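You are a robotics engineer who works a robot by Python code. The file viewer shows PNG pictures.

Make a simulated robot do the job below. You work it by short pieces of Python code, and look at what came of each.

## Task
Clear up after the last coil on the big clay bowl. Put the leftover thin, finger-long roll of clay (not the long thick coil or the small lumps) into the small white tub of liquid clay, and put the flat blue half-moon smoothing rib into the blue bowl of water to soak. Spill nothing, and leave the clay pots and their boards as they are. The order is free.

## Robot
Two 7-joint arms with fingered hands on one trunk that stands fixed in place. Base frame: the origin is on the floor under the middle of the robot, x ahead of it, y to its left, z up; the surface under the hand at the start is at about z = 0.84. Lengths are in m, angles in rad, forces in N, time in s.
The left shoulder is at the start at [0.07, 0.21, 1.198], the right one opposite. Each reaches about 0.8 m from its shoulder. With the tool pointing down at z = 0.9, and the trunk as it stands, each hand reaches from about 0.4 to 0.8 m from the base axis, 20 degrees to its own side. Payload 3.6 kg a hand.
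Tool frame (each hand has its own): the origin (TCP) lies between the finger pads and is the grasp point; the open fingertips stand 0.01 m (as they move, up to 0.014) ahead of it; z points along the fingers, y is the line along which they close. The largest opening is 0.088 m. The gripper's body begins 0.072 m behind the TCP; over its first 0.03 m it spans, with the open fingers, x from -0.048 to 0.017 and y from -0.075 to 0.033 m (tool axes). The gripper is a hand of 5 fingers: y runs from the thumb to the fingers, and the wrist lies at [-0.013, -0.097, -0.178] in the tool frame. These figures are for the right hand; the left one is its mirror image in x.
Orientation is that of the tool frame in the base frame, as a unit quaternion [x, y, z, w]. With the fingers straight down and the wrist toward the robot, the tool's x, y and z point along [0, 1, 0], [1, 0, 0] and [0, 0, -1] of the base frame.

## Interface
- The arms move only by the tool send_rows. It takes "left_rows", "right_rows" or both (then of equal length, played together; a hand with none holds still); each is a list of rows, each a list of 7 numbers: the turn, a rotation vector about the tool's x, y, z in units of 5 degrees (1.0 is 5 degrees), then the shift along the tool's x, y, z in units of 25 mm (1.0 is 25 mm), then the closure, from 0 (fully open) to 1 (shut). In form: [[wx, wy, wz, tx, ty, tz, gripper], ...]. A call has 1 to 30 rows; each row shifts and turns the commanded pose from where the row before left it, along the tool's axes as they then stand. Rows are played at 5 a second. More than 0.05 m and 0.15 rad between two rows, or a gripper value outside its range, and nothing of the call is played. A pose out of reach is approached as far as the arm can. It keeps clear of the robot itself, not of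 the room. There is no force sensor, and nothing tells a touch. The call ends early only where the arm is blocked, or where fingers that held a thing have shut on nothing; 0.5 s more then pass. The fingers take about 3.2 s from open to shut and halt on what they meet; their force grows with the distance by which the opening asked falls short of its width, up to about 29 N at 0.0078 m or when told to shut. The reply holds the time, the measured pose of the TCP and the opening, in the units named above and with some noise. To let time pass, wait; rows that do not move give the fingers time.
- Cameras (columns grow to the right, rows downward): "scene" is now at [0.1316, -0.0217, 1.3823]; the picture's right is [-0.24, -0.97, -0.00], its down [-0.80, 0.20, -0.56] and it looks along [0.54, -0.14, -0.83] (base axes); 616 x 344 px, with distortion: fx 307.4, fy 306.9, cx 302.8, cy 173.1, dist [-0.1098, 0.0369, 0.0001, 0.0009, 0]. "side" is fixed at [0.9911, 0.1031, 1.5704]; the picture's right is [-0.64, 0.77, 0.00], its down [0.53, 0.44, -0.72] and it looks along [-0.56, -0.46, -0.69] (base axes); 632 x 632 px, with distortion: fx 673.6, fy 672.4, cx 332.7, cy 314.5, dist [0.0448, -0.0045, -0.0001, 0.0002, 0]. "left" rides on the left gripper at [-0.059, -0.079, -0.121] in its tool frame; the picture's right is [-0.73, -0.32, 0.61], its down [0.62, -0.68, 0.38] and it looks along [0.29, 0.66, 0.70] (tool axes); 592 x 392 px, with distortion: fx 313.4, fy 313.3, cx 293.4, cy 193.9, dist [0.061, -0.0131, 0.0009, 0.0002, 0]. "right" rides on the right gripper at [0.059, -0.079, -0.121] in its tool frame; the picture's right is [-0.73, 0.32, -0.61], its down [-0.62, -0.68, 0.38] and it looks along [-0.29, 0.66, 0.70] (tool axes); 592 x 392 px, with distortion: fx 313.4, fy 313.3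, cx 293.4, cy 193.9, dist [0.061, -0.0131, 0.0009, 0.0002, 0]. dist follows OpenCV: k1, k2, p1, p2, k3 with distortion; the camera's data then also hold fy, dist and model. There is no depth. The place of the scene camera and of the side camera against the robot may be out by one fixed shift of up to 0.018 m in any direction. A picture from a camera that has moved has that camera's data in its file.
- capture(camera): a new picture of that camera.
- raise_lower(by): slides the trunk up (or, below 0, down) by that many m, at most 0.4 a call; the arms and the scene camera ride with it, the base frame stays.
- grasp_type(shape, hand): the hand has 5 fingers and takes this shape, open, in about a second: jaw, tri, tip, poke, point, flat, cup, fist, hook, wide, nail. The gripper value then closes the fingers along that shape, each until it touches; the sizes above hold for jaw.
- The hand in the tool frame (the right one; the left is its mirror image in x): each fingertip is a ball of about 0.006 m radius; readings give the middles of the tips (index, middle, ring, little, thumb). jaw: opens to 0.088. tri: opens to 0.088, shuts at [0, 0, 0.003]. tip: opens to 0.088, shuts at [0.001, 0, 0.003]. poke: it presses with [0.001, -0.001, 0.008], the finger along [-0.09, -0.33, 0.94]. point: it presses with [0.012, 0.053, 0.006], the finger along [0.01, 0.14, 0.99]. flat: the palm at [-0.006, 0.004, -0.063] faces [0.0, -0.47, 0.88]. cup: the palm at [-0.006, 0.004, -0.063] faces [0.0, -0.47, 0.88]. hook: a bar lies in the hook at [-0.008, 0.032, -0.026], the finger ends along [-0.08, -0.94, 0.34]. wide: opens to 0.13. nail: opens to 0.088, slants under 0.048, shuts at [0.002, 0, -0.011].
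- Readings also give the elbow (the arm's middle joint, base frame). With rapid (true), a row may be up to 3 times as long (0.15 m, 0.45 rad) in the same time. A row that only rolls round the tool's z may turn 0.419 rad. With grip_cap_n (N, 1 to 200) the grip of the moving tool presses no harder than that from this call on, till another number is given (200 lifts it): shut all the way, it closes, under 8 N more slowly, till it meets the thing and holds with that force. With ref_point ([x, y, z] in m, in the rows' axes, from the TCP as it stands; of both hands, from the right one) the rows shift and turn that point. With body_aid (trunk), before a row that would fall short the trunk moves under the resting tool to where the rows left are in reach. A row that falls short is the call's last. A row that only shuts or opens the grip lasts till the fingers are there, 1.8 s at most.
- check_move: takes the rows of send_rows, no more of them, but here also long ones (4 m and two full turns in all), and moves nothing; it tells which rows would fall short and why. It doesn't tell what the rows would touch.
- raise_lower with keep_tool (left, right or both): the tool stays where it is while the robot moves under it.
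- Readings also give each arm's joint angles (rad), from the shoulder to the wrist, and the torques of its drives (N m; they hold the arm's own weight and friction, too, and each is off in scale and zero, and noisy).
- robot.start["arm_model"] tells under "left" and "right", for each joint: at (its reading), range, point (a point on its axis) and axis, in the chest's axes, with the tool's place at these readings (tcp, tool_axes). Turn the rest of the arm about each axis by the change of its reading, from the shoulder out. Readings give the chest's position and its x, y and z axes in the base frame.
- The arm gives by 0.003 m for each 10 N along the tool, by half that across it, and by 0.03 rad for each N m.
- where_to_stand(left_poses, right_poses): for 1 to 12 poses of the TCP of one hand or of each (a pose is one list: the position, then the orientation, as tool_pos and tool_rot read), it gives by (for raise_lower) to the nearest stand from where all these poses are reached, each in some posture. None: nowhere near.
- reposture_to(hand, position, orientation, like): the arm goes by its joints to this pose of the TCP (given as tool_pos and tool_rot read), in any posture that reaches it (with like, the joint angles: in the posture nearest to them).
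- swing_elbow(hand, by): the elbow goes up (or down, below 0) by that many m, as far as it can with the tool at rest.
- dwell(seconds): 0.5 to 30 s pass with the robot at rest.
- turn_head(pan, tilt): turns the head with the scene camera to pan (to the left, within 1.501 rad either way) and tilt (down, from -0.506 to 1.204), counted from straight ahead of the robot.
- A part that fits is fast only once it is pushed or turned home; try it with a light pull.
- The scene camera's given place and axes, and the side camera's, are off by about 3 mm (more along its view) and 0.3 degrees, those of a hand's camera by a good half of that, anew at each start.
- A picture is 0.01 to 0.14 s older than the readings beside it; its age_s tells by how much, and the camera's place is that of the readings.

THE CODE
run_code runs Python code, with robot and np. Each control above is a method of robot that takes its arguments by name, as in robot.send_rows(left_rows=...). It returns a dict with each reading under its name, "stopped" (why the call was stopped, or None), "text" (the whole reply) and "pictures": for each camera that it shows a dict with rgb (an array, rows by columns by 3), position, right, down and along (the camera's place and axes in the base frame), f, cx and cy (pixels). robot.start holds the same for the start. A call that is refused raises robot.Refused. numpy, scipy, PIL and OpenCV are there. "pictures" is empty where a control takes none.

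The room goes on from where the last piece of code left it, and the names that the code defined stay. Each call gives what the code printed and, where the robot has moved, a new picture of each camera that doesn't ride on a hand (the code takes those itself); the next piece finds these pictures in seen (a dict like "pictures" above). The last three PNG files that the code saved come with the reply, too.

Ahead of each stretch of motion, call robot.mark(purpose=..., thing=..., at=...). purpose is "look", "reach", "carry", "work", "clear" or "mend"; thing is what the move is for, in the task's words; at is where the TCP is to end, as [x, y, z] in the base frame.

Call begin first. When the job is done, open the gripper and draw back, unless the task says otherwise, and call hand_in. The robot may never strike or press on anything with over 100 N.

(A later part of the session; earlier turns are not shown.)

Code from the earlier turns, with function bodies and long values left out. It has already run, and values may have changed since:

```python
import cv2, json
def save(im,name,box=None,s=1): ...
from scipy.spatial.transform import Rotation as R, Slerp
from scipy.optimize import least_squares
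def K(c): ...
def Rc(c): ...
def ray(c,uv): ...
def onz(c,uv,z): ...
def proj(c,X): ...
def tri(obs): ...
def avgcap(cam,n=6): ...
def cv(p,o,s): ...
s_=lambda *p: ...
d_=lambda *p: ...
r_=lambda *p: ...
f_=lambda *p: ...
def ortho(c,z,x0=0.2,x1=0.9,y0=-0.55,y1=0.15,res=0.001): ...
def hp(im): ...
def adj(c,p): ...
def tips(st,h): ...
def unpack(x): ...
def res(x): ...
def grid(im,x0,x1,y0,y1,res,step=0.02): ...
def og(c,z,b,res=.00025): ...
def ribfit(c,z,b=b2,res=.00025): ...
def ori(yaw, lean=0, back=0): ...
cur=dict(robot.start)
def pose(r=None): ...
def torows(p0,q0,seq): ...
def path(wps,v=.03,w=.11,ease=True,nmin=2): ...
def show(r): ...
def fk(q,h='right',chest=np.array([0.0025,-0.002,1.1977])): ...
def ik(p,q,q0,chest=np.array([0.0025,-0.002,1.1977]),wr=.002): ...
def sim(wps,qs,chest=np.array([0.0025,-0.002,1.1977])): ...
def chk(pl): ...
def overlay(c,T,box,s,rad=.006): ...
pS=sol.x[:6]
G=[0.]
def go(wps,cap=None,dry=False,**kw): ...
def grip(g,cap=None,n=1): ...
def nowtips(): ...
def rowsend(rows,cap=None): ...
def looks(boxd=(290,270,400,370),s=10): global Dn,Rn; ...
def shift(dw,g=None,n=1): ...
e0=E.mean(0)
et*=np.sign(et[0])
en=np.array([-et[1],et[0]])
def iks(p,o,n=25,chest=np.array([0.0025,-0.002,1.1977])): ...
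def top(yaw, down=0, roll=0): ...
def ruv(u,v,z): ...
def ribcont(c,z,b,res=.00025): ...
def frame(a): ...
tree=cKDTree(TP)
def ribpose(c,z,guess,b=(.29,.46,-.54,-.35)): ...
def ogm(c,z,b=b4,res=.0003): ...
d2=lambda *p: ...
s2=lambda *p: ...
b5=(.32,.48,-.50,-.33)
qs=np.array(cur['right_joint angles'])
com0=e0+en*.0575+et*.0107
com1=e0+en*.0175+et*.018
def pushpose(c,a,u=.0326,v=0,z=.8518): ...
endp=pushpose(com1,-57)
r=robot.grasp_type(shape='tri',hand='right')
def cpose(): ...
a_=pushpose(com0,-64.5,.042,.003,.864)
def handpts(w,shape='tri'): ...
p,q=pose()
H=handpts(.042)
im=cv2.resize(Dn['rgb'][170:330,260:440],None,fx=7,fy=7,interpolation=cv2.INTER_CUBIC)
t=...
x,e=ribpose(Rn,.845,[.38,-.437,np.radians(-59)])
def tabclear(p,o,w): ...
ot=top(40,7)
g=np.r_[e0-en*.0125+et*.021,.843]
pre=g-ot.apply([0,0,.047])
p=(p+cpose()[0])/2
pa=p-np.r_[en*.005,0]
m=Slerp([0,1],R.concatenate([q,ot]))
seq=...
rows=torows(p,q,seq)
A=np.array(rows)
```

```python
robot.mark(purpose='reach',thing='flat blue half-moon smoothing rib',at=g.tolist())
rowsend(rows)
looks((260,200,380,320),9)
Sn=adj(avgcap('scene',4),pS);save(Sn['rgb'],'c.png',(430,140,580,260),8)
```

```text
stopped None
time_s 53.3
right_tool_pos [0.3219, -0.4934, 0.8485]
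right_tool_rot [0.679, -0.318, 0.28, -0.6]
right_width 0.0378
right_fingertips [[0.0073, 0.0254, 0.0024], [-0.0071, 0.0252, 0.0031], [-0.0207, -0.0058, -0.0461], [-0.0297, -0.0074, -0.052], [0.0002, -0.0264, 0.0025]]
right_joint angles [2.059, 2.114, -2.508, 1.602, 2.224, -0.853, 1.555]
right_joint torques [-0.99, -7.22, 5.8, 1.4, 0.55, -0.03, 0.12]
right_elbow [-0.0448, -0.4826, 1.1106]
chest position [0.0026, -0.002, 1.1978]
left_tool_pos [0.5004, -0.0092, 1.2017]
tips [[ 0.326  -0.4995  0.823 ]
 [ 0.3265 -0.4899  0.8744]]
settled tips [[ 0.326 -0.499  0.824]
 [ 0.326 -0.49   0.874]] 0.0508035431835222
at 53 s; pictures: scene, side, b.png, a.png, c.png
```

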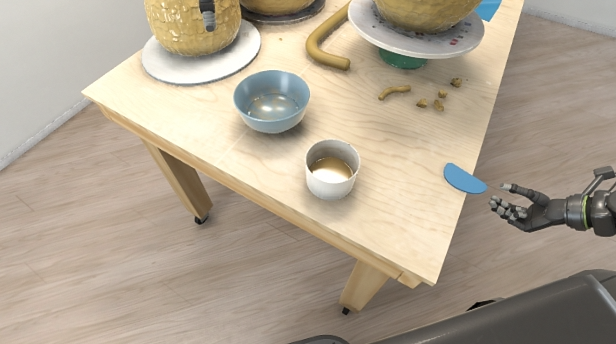

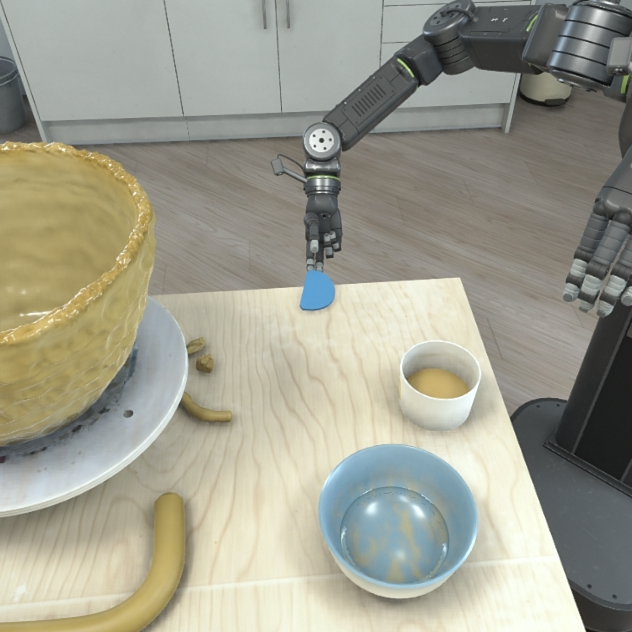

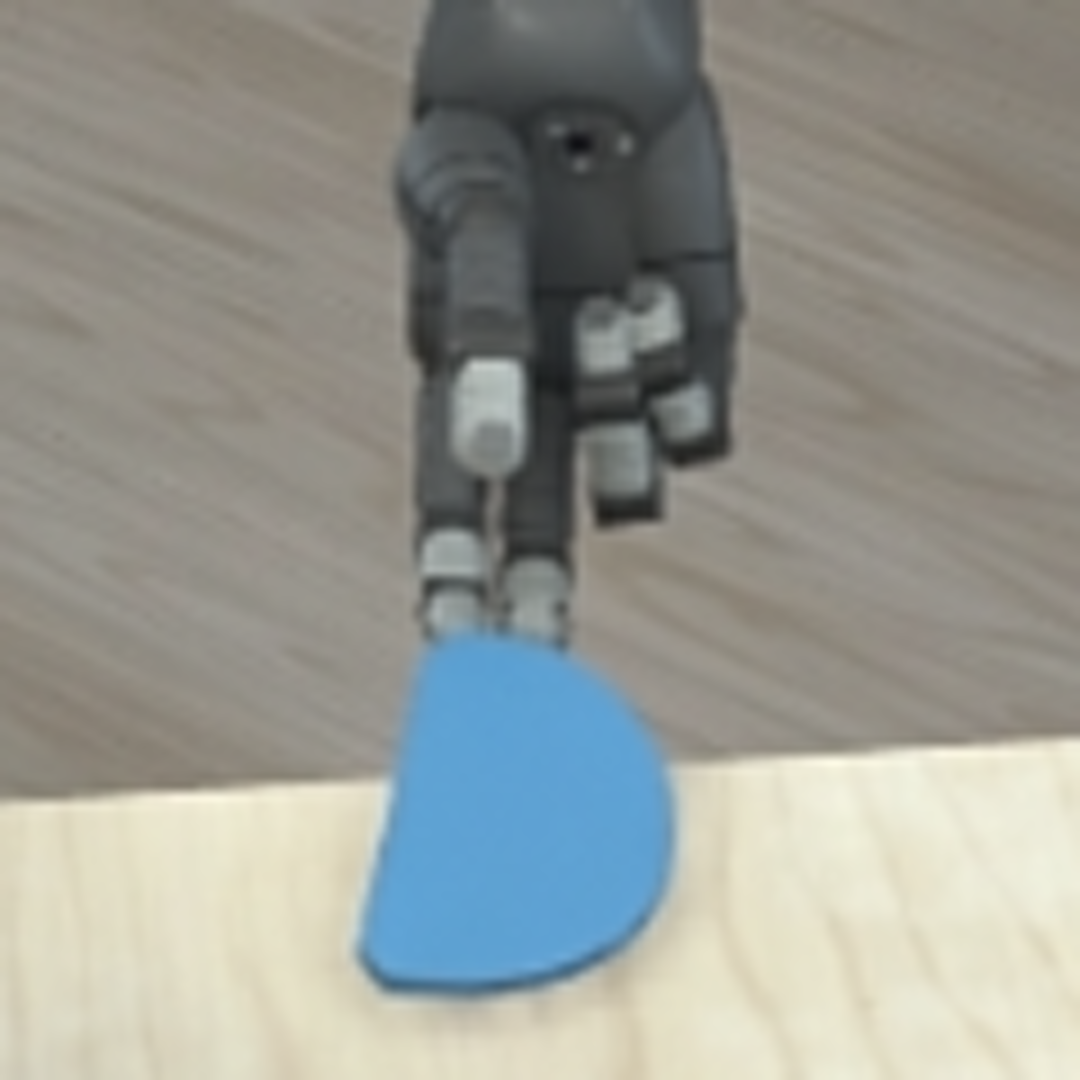

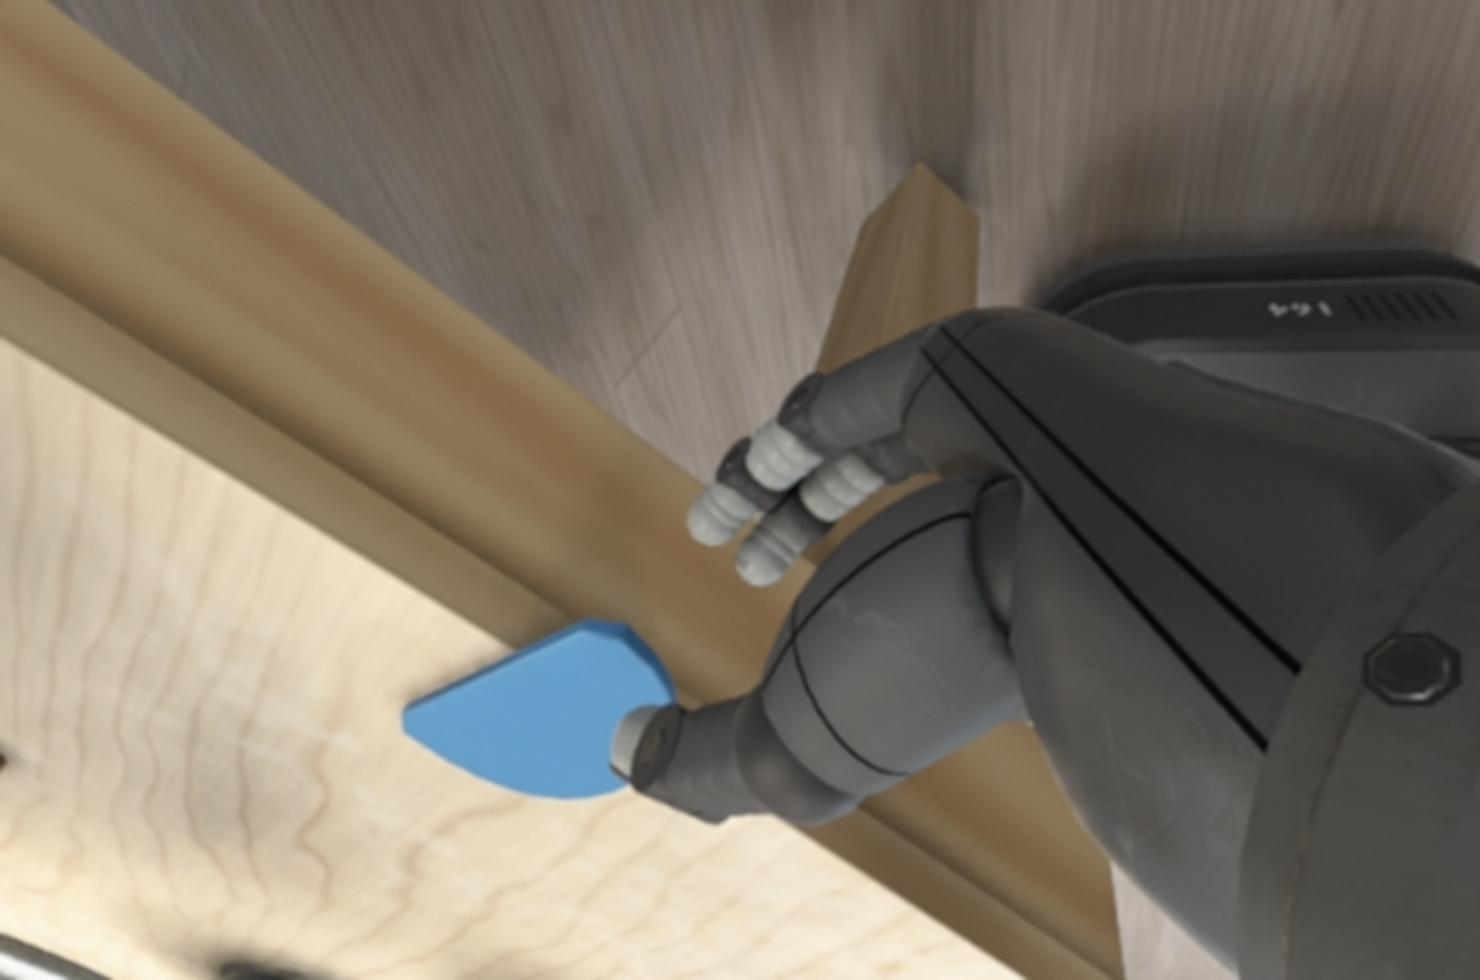

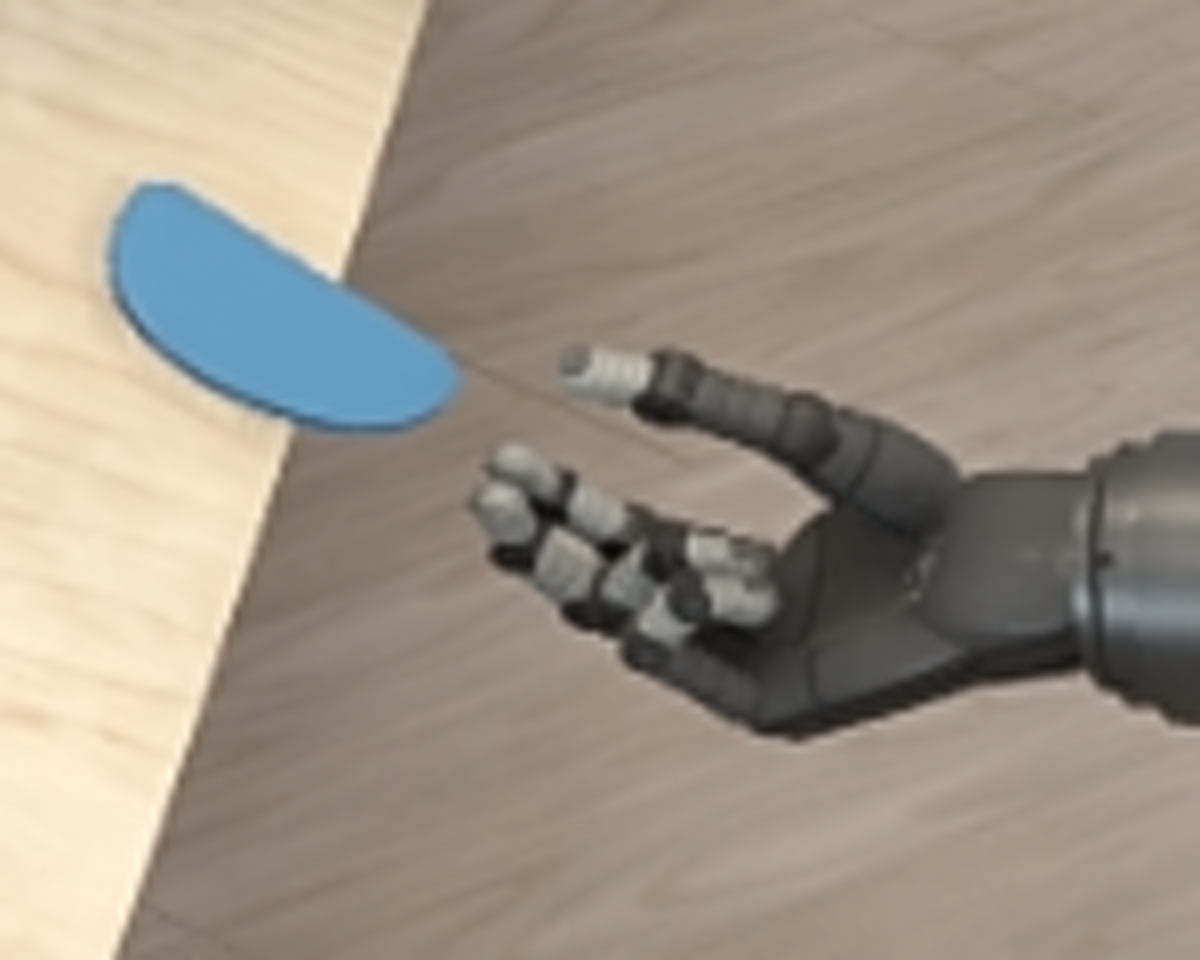

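```python
pts,_=ribcont(Dn,.8435,(.29,.46,-.54,-.35))
s=least_squares(lambda x:tree.query((pts-x[:2])@frame(x[2]).T)[0],[*pts.mean(0),np.radians(-58)],loss='soft_l1',f_scale=.0005,diff_step=1e-3)
print(np.degrees(s.x[2]),(s.x[:2]-e0)@en,(s.x[:2]-e0)@et)
sel=np.abs((pts-e0)@en+.012)<.0006;tt=(pts[sel]-e0)@et;print(tt.min(),tt.max())
tc=.5*((tt.min()+tt.max())/2+(s.x[:2]-e0)@et)
g=np.r_[e0-en*.0115+et*tc,.8438];print(tc,g)
p,q=pose();p=(p+cpose()[0])/2
ot=top(41,5);sl=Slerp([0,1],R.concatenate([q,ot]))
rows=torows(p,q,[(p+(g-p)*s,sl(s),.58+.12*s) for s in (.12,.32,.55,.76,.92,1)])
t=robot.check_move(right_rows=rows)['text'];print(t)
if t.startswith('every'):
    rowsend(rows)
    looks((270,230,370,320),11)
    Sn=adj(avgcap('scene',4),pS);save(Sn['rgb'],'c.png',(430,140,560,240),9)
```

```text
-56.07539738175294 0.014311618188887761 0.016910874423514046
-0.007389000839954753 0.03609873499939781
0.01563287075161779 [ 0.3552 -0.4598  0.8438]
every row is in reach
right fingertips at the last pose, as now bent (base frame): [[0.36, -0.465, 0.819], [0.351, -0.454, 0.819], [0.307, -0.474, 0.854], [0.297, -0.471, 0.856], [0.359, -0.457, 0.87]]
stopped None
time_s 55.2
right_tool_pos [0.3561, -0.4603, 0.844]
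right_tool_rot [0.671, -0.306, 0.28, -0.615]
right_width 0.0271
right_fingertips [[0.0065, 0.0188, 0.0035], [-0.0073, 0.019, 0.0028], [-0.0207, -0.0058, -0.0461], [-0.0315, -0.0069, -0.0521], [-0.0002, -0.0202, 0.002]]
right_joint angles [2.435, 2.325, -2.559, 1.648, 1.826, -1.052, 1.778]
right_joint torques [-0.38, -11.36, 5.32, 2.36, 0.62, -0.02, 0.14]
right_elbow [-0.0406, -0.4428, 1.0328]
chest position [0.0029, -0.0021, 1.1976]
left_tool_pos [0.5003, -0.0092, 1.2017]
tips [[ 0.3618 -0.464   0.825 ]
 [ 0.3588 -0.4577  0.8639]]
settled tips [[ 0.361 -0.465  0.825]
 [ 0.358 -0.458  0.864]] 0.03973663297261109
at 55 s; pictures: scene, side, b.png, a.png, c.png
```

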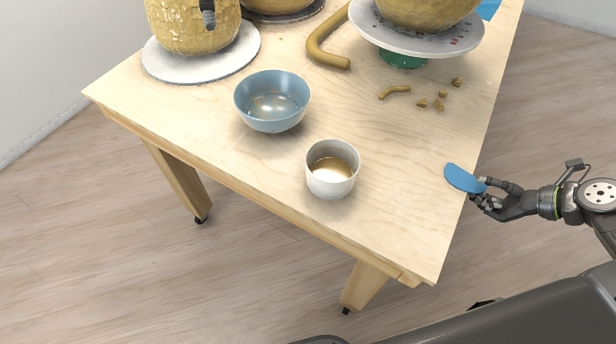

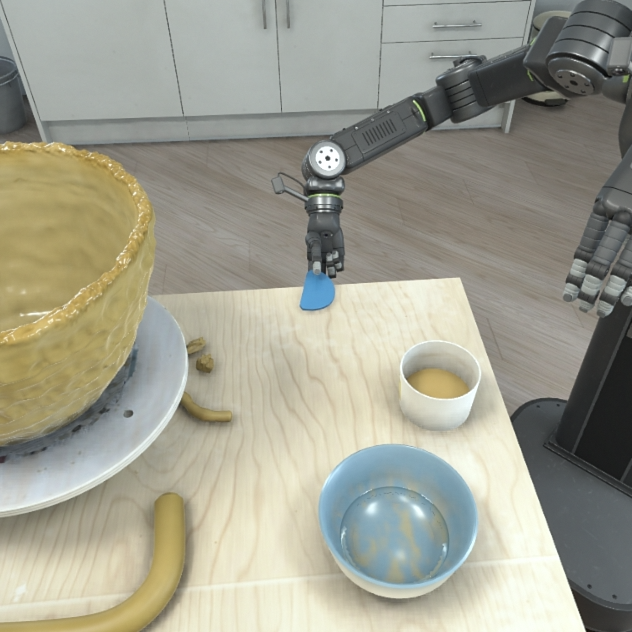

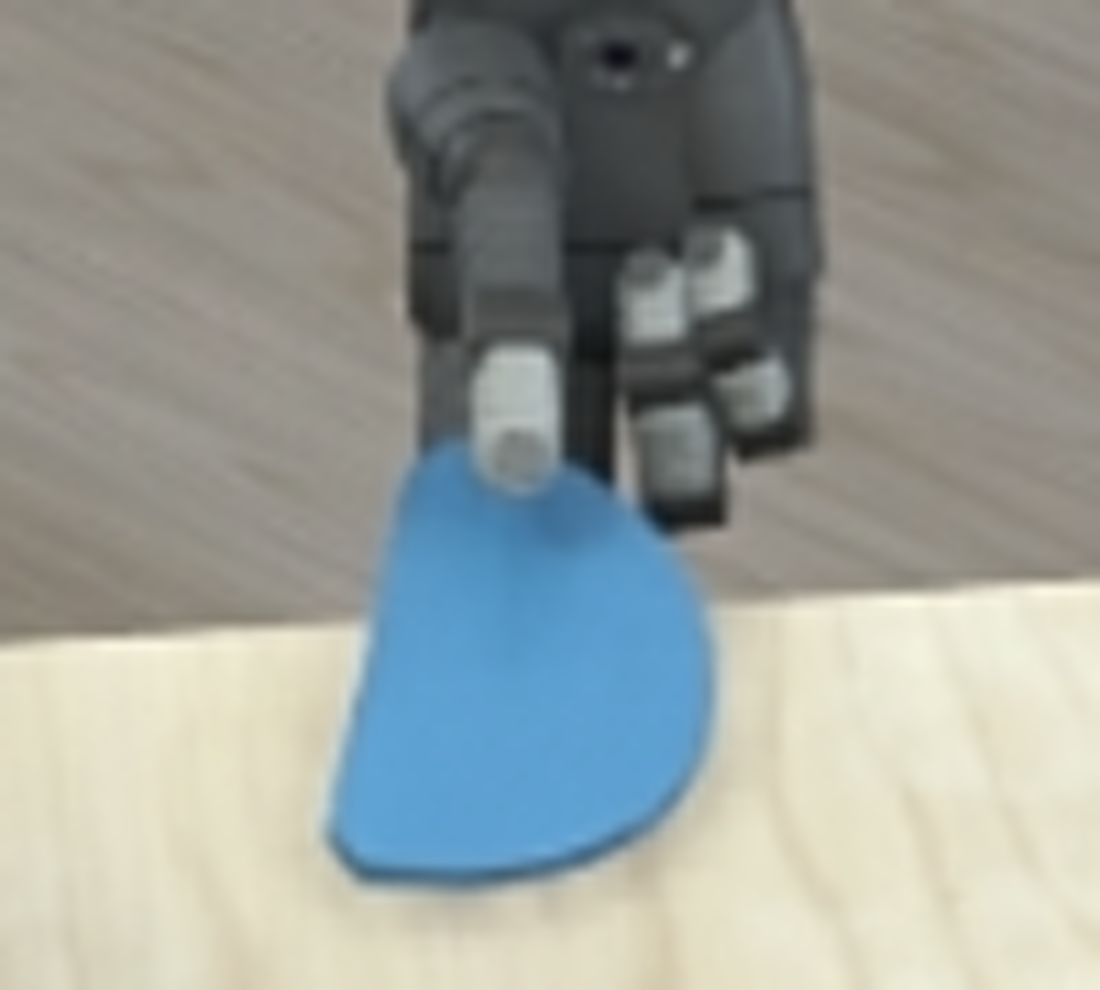

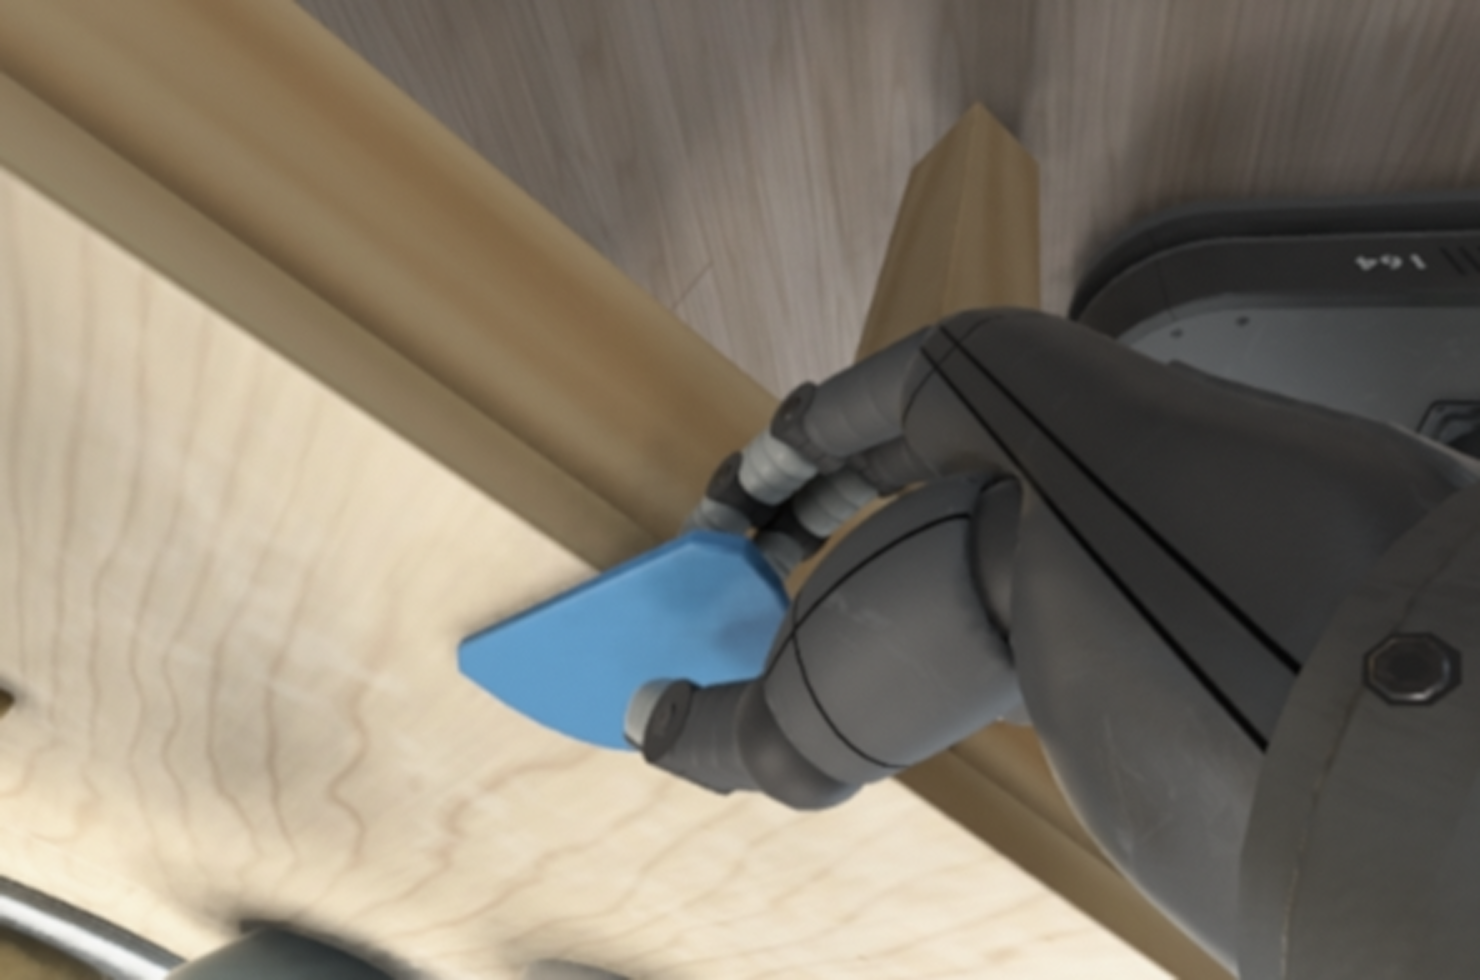

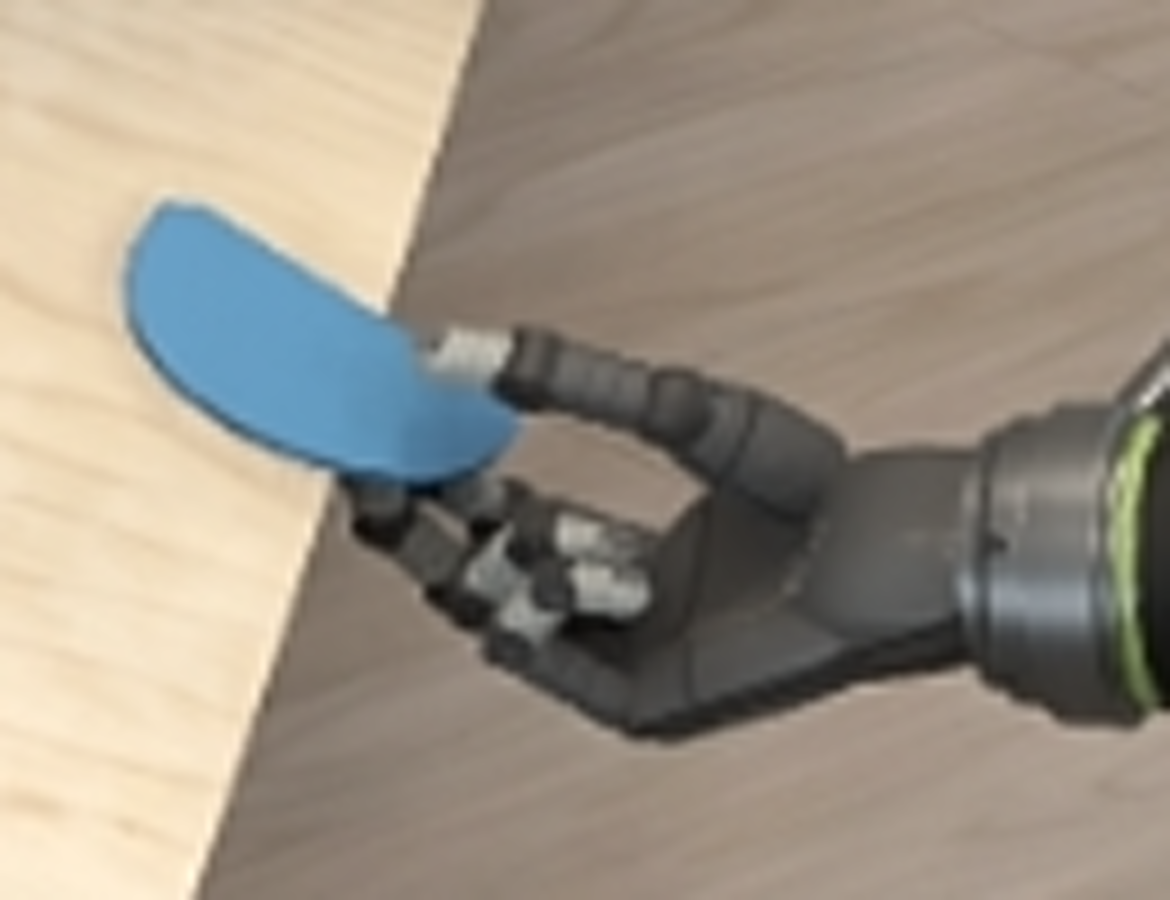

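```python
rowsend([[0,0,0,0,0,0,1.]]*2,cap=7)
looks((270,230,370,320),11)
Sn=adj(avgcap('scene',4),pS);save(Sn['rgb'],'c.png',(430,140,560,240),9)
```

```text
stopped None
time_s 57.5
right_tool_pos [0.3561, -0.4602, 0.8441]
right_tool_rot [0.672, -0.305, 0.279, -0.615]
right_width 0.0013
right_fingertips [[0.0068, 0.0065, 0.0027], [-0.0062, 0.0057, 0.0025], [-0.0212, -0.0055, -0.0509], [-0.0301, -0.0064, -0.0558], [0.0003, -0.0069, 0.0023]]
right_joint angles [2.435, 2.325, -2.56, 1.646, 1.826, -1.054, 1.777]
right_joint torques [-0.7, -11.06, 5.53, 2.5, 0.57, 0.03, 0.12]
right_elbow [-0.0387, -0.445, 1.0321]
chest position [0.0029, -0.0021, 1.1976]
left_tool_pos [0.5003, -0.0092, 1.2018]
tips [[ 0.3622 -0.4639  0.8374]
 [ 0.3585 -0.4585  0.8508]]
settled tips [[ 0.362 -0.464  0.838]
 [ 0.357 -0.458  0.851]] 0.015165750888103114
at 57 s; pictures: scene, side, b.png, a.png, c.png
```

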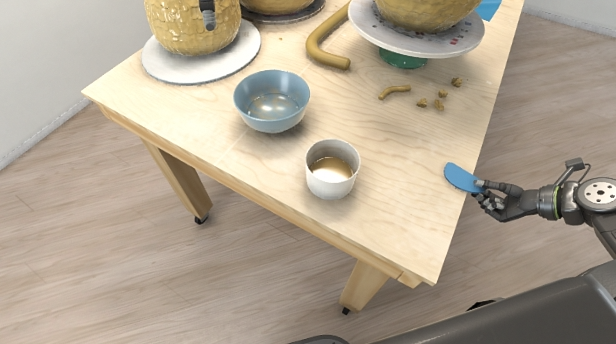

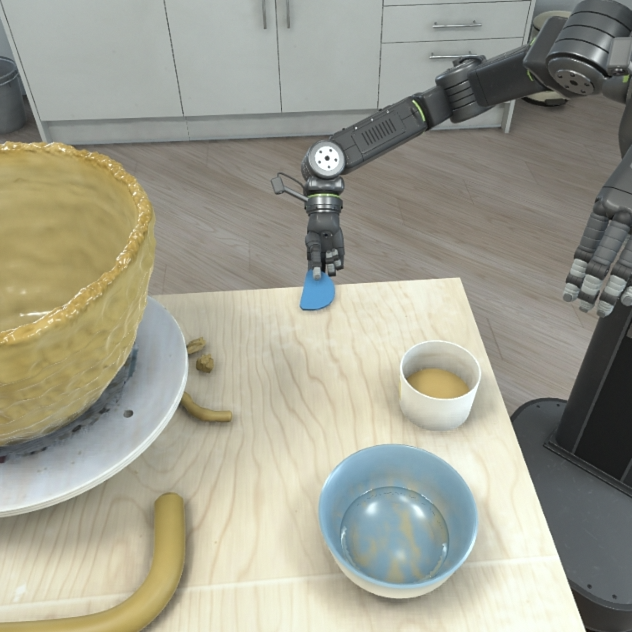

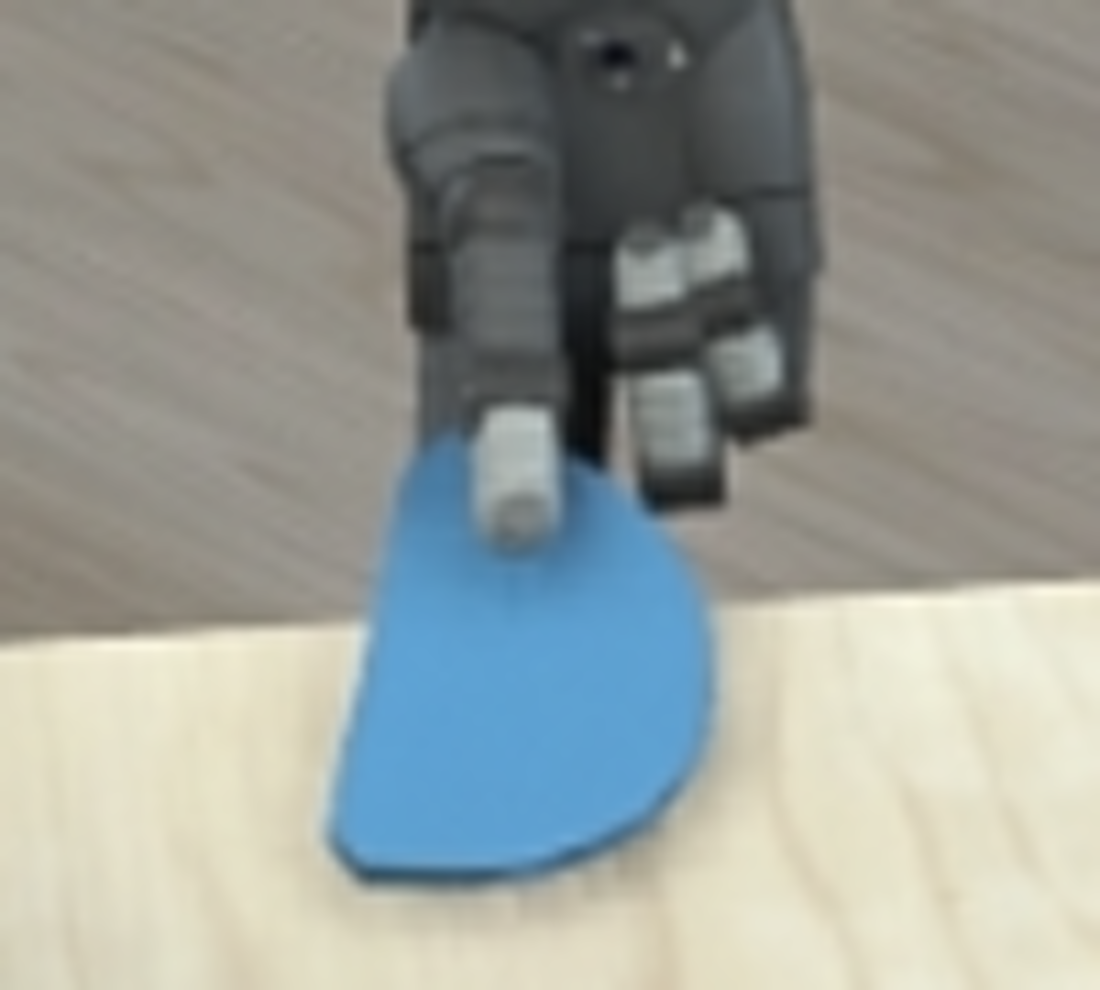

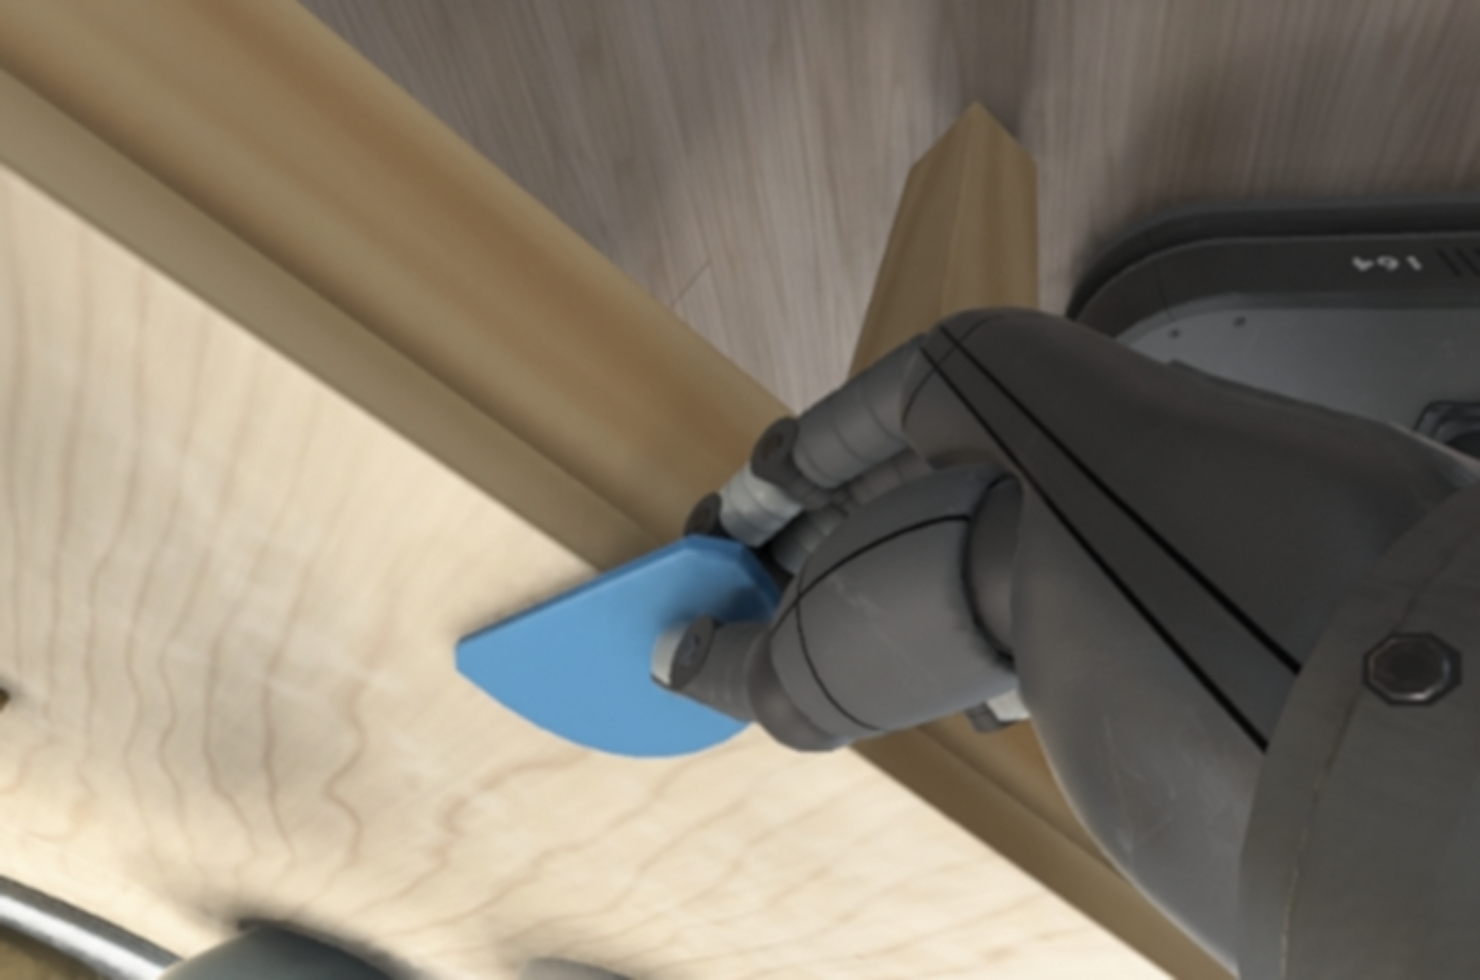

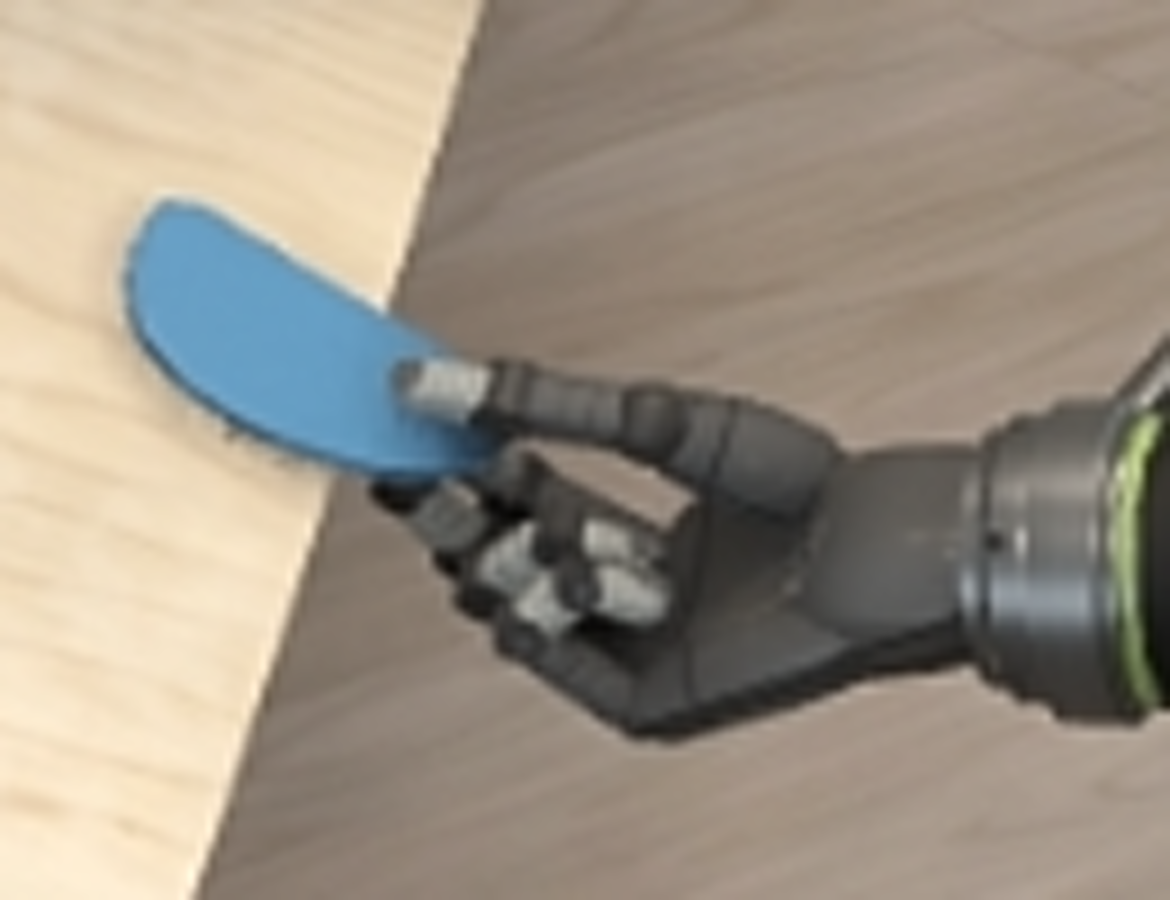

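```python
robot.mark(purpose='carry',thing='flat blue half-moon smoothing rib',at=[.64,-.088,.905])
Rg=Rn
p,q=pose()
seq=[(p+np.r_[en*a,z],q,1.) for a,z in ((0,.004),(0,.011),(.003,.019),(.008,.028),(.013,.035))]
print([tabclear(a,b_,.002)[0] for a,b_,c in seq])
rowsend(torows(p,q,seq))
looks((270,220,370,320),10)
Sn=adj(avgcap('scene',4),pS);save(Sn['rgb'],'c.png',(420,120,560,230),8)
```

```text
[np.float64(0.004), np.float64(0.006), np.float64(0.01), np.float64(0.011), np.float64(0.012)]
stopped None
time_s 59.1
right_tool_pos [0.3644, -0.4496, 0.8783]
right_tool_rot [0.673, -0.306, 0.278, -0.614]
right_width 0.0013
right_fingertips [[0.0068, 0.0065, 0.0027], [-0.0062, 0.0057, 0.0025], [-0.021, -0.0036, -0.0553], [-0.0306, -0.0057, -0.0592], [0.0003, -0.0069, 0.0023]]
right_joint angles [2.379, 2.285, -2.492, 1.754, 1.824, -1.047, 1.894]
right_joint torques [-0.2, -11.02, 5.91, 2.66, 0.53, 0.16, 0.16]
right_elbow [-0.0411, -0.4527, 1.0451]
chest position [0.0029, -0.0021, 1.1976]
left_tool_pos [0.5003, -0.0093, 1.2018]
tips [[ 0.3704 -0.4533  0.8716]
 [ 0.3668 -0.4479  0.885 ]]
settled tips [[ 0.371 -0.455  0.873]
 [ 0.366 -0.449  0.886]] 0.015165750888103114
at 59 s; pictures: scene, side, b.png, a.png, c.png
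```

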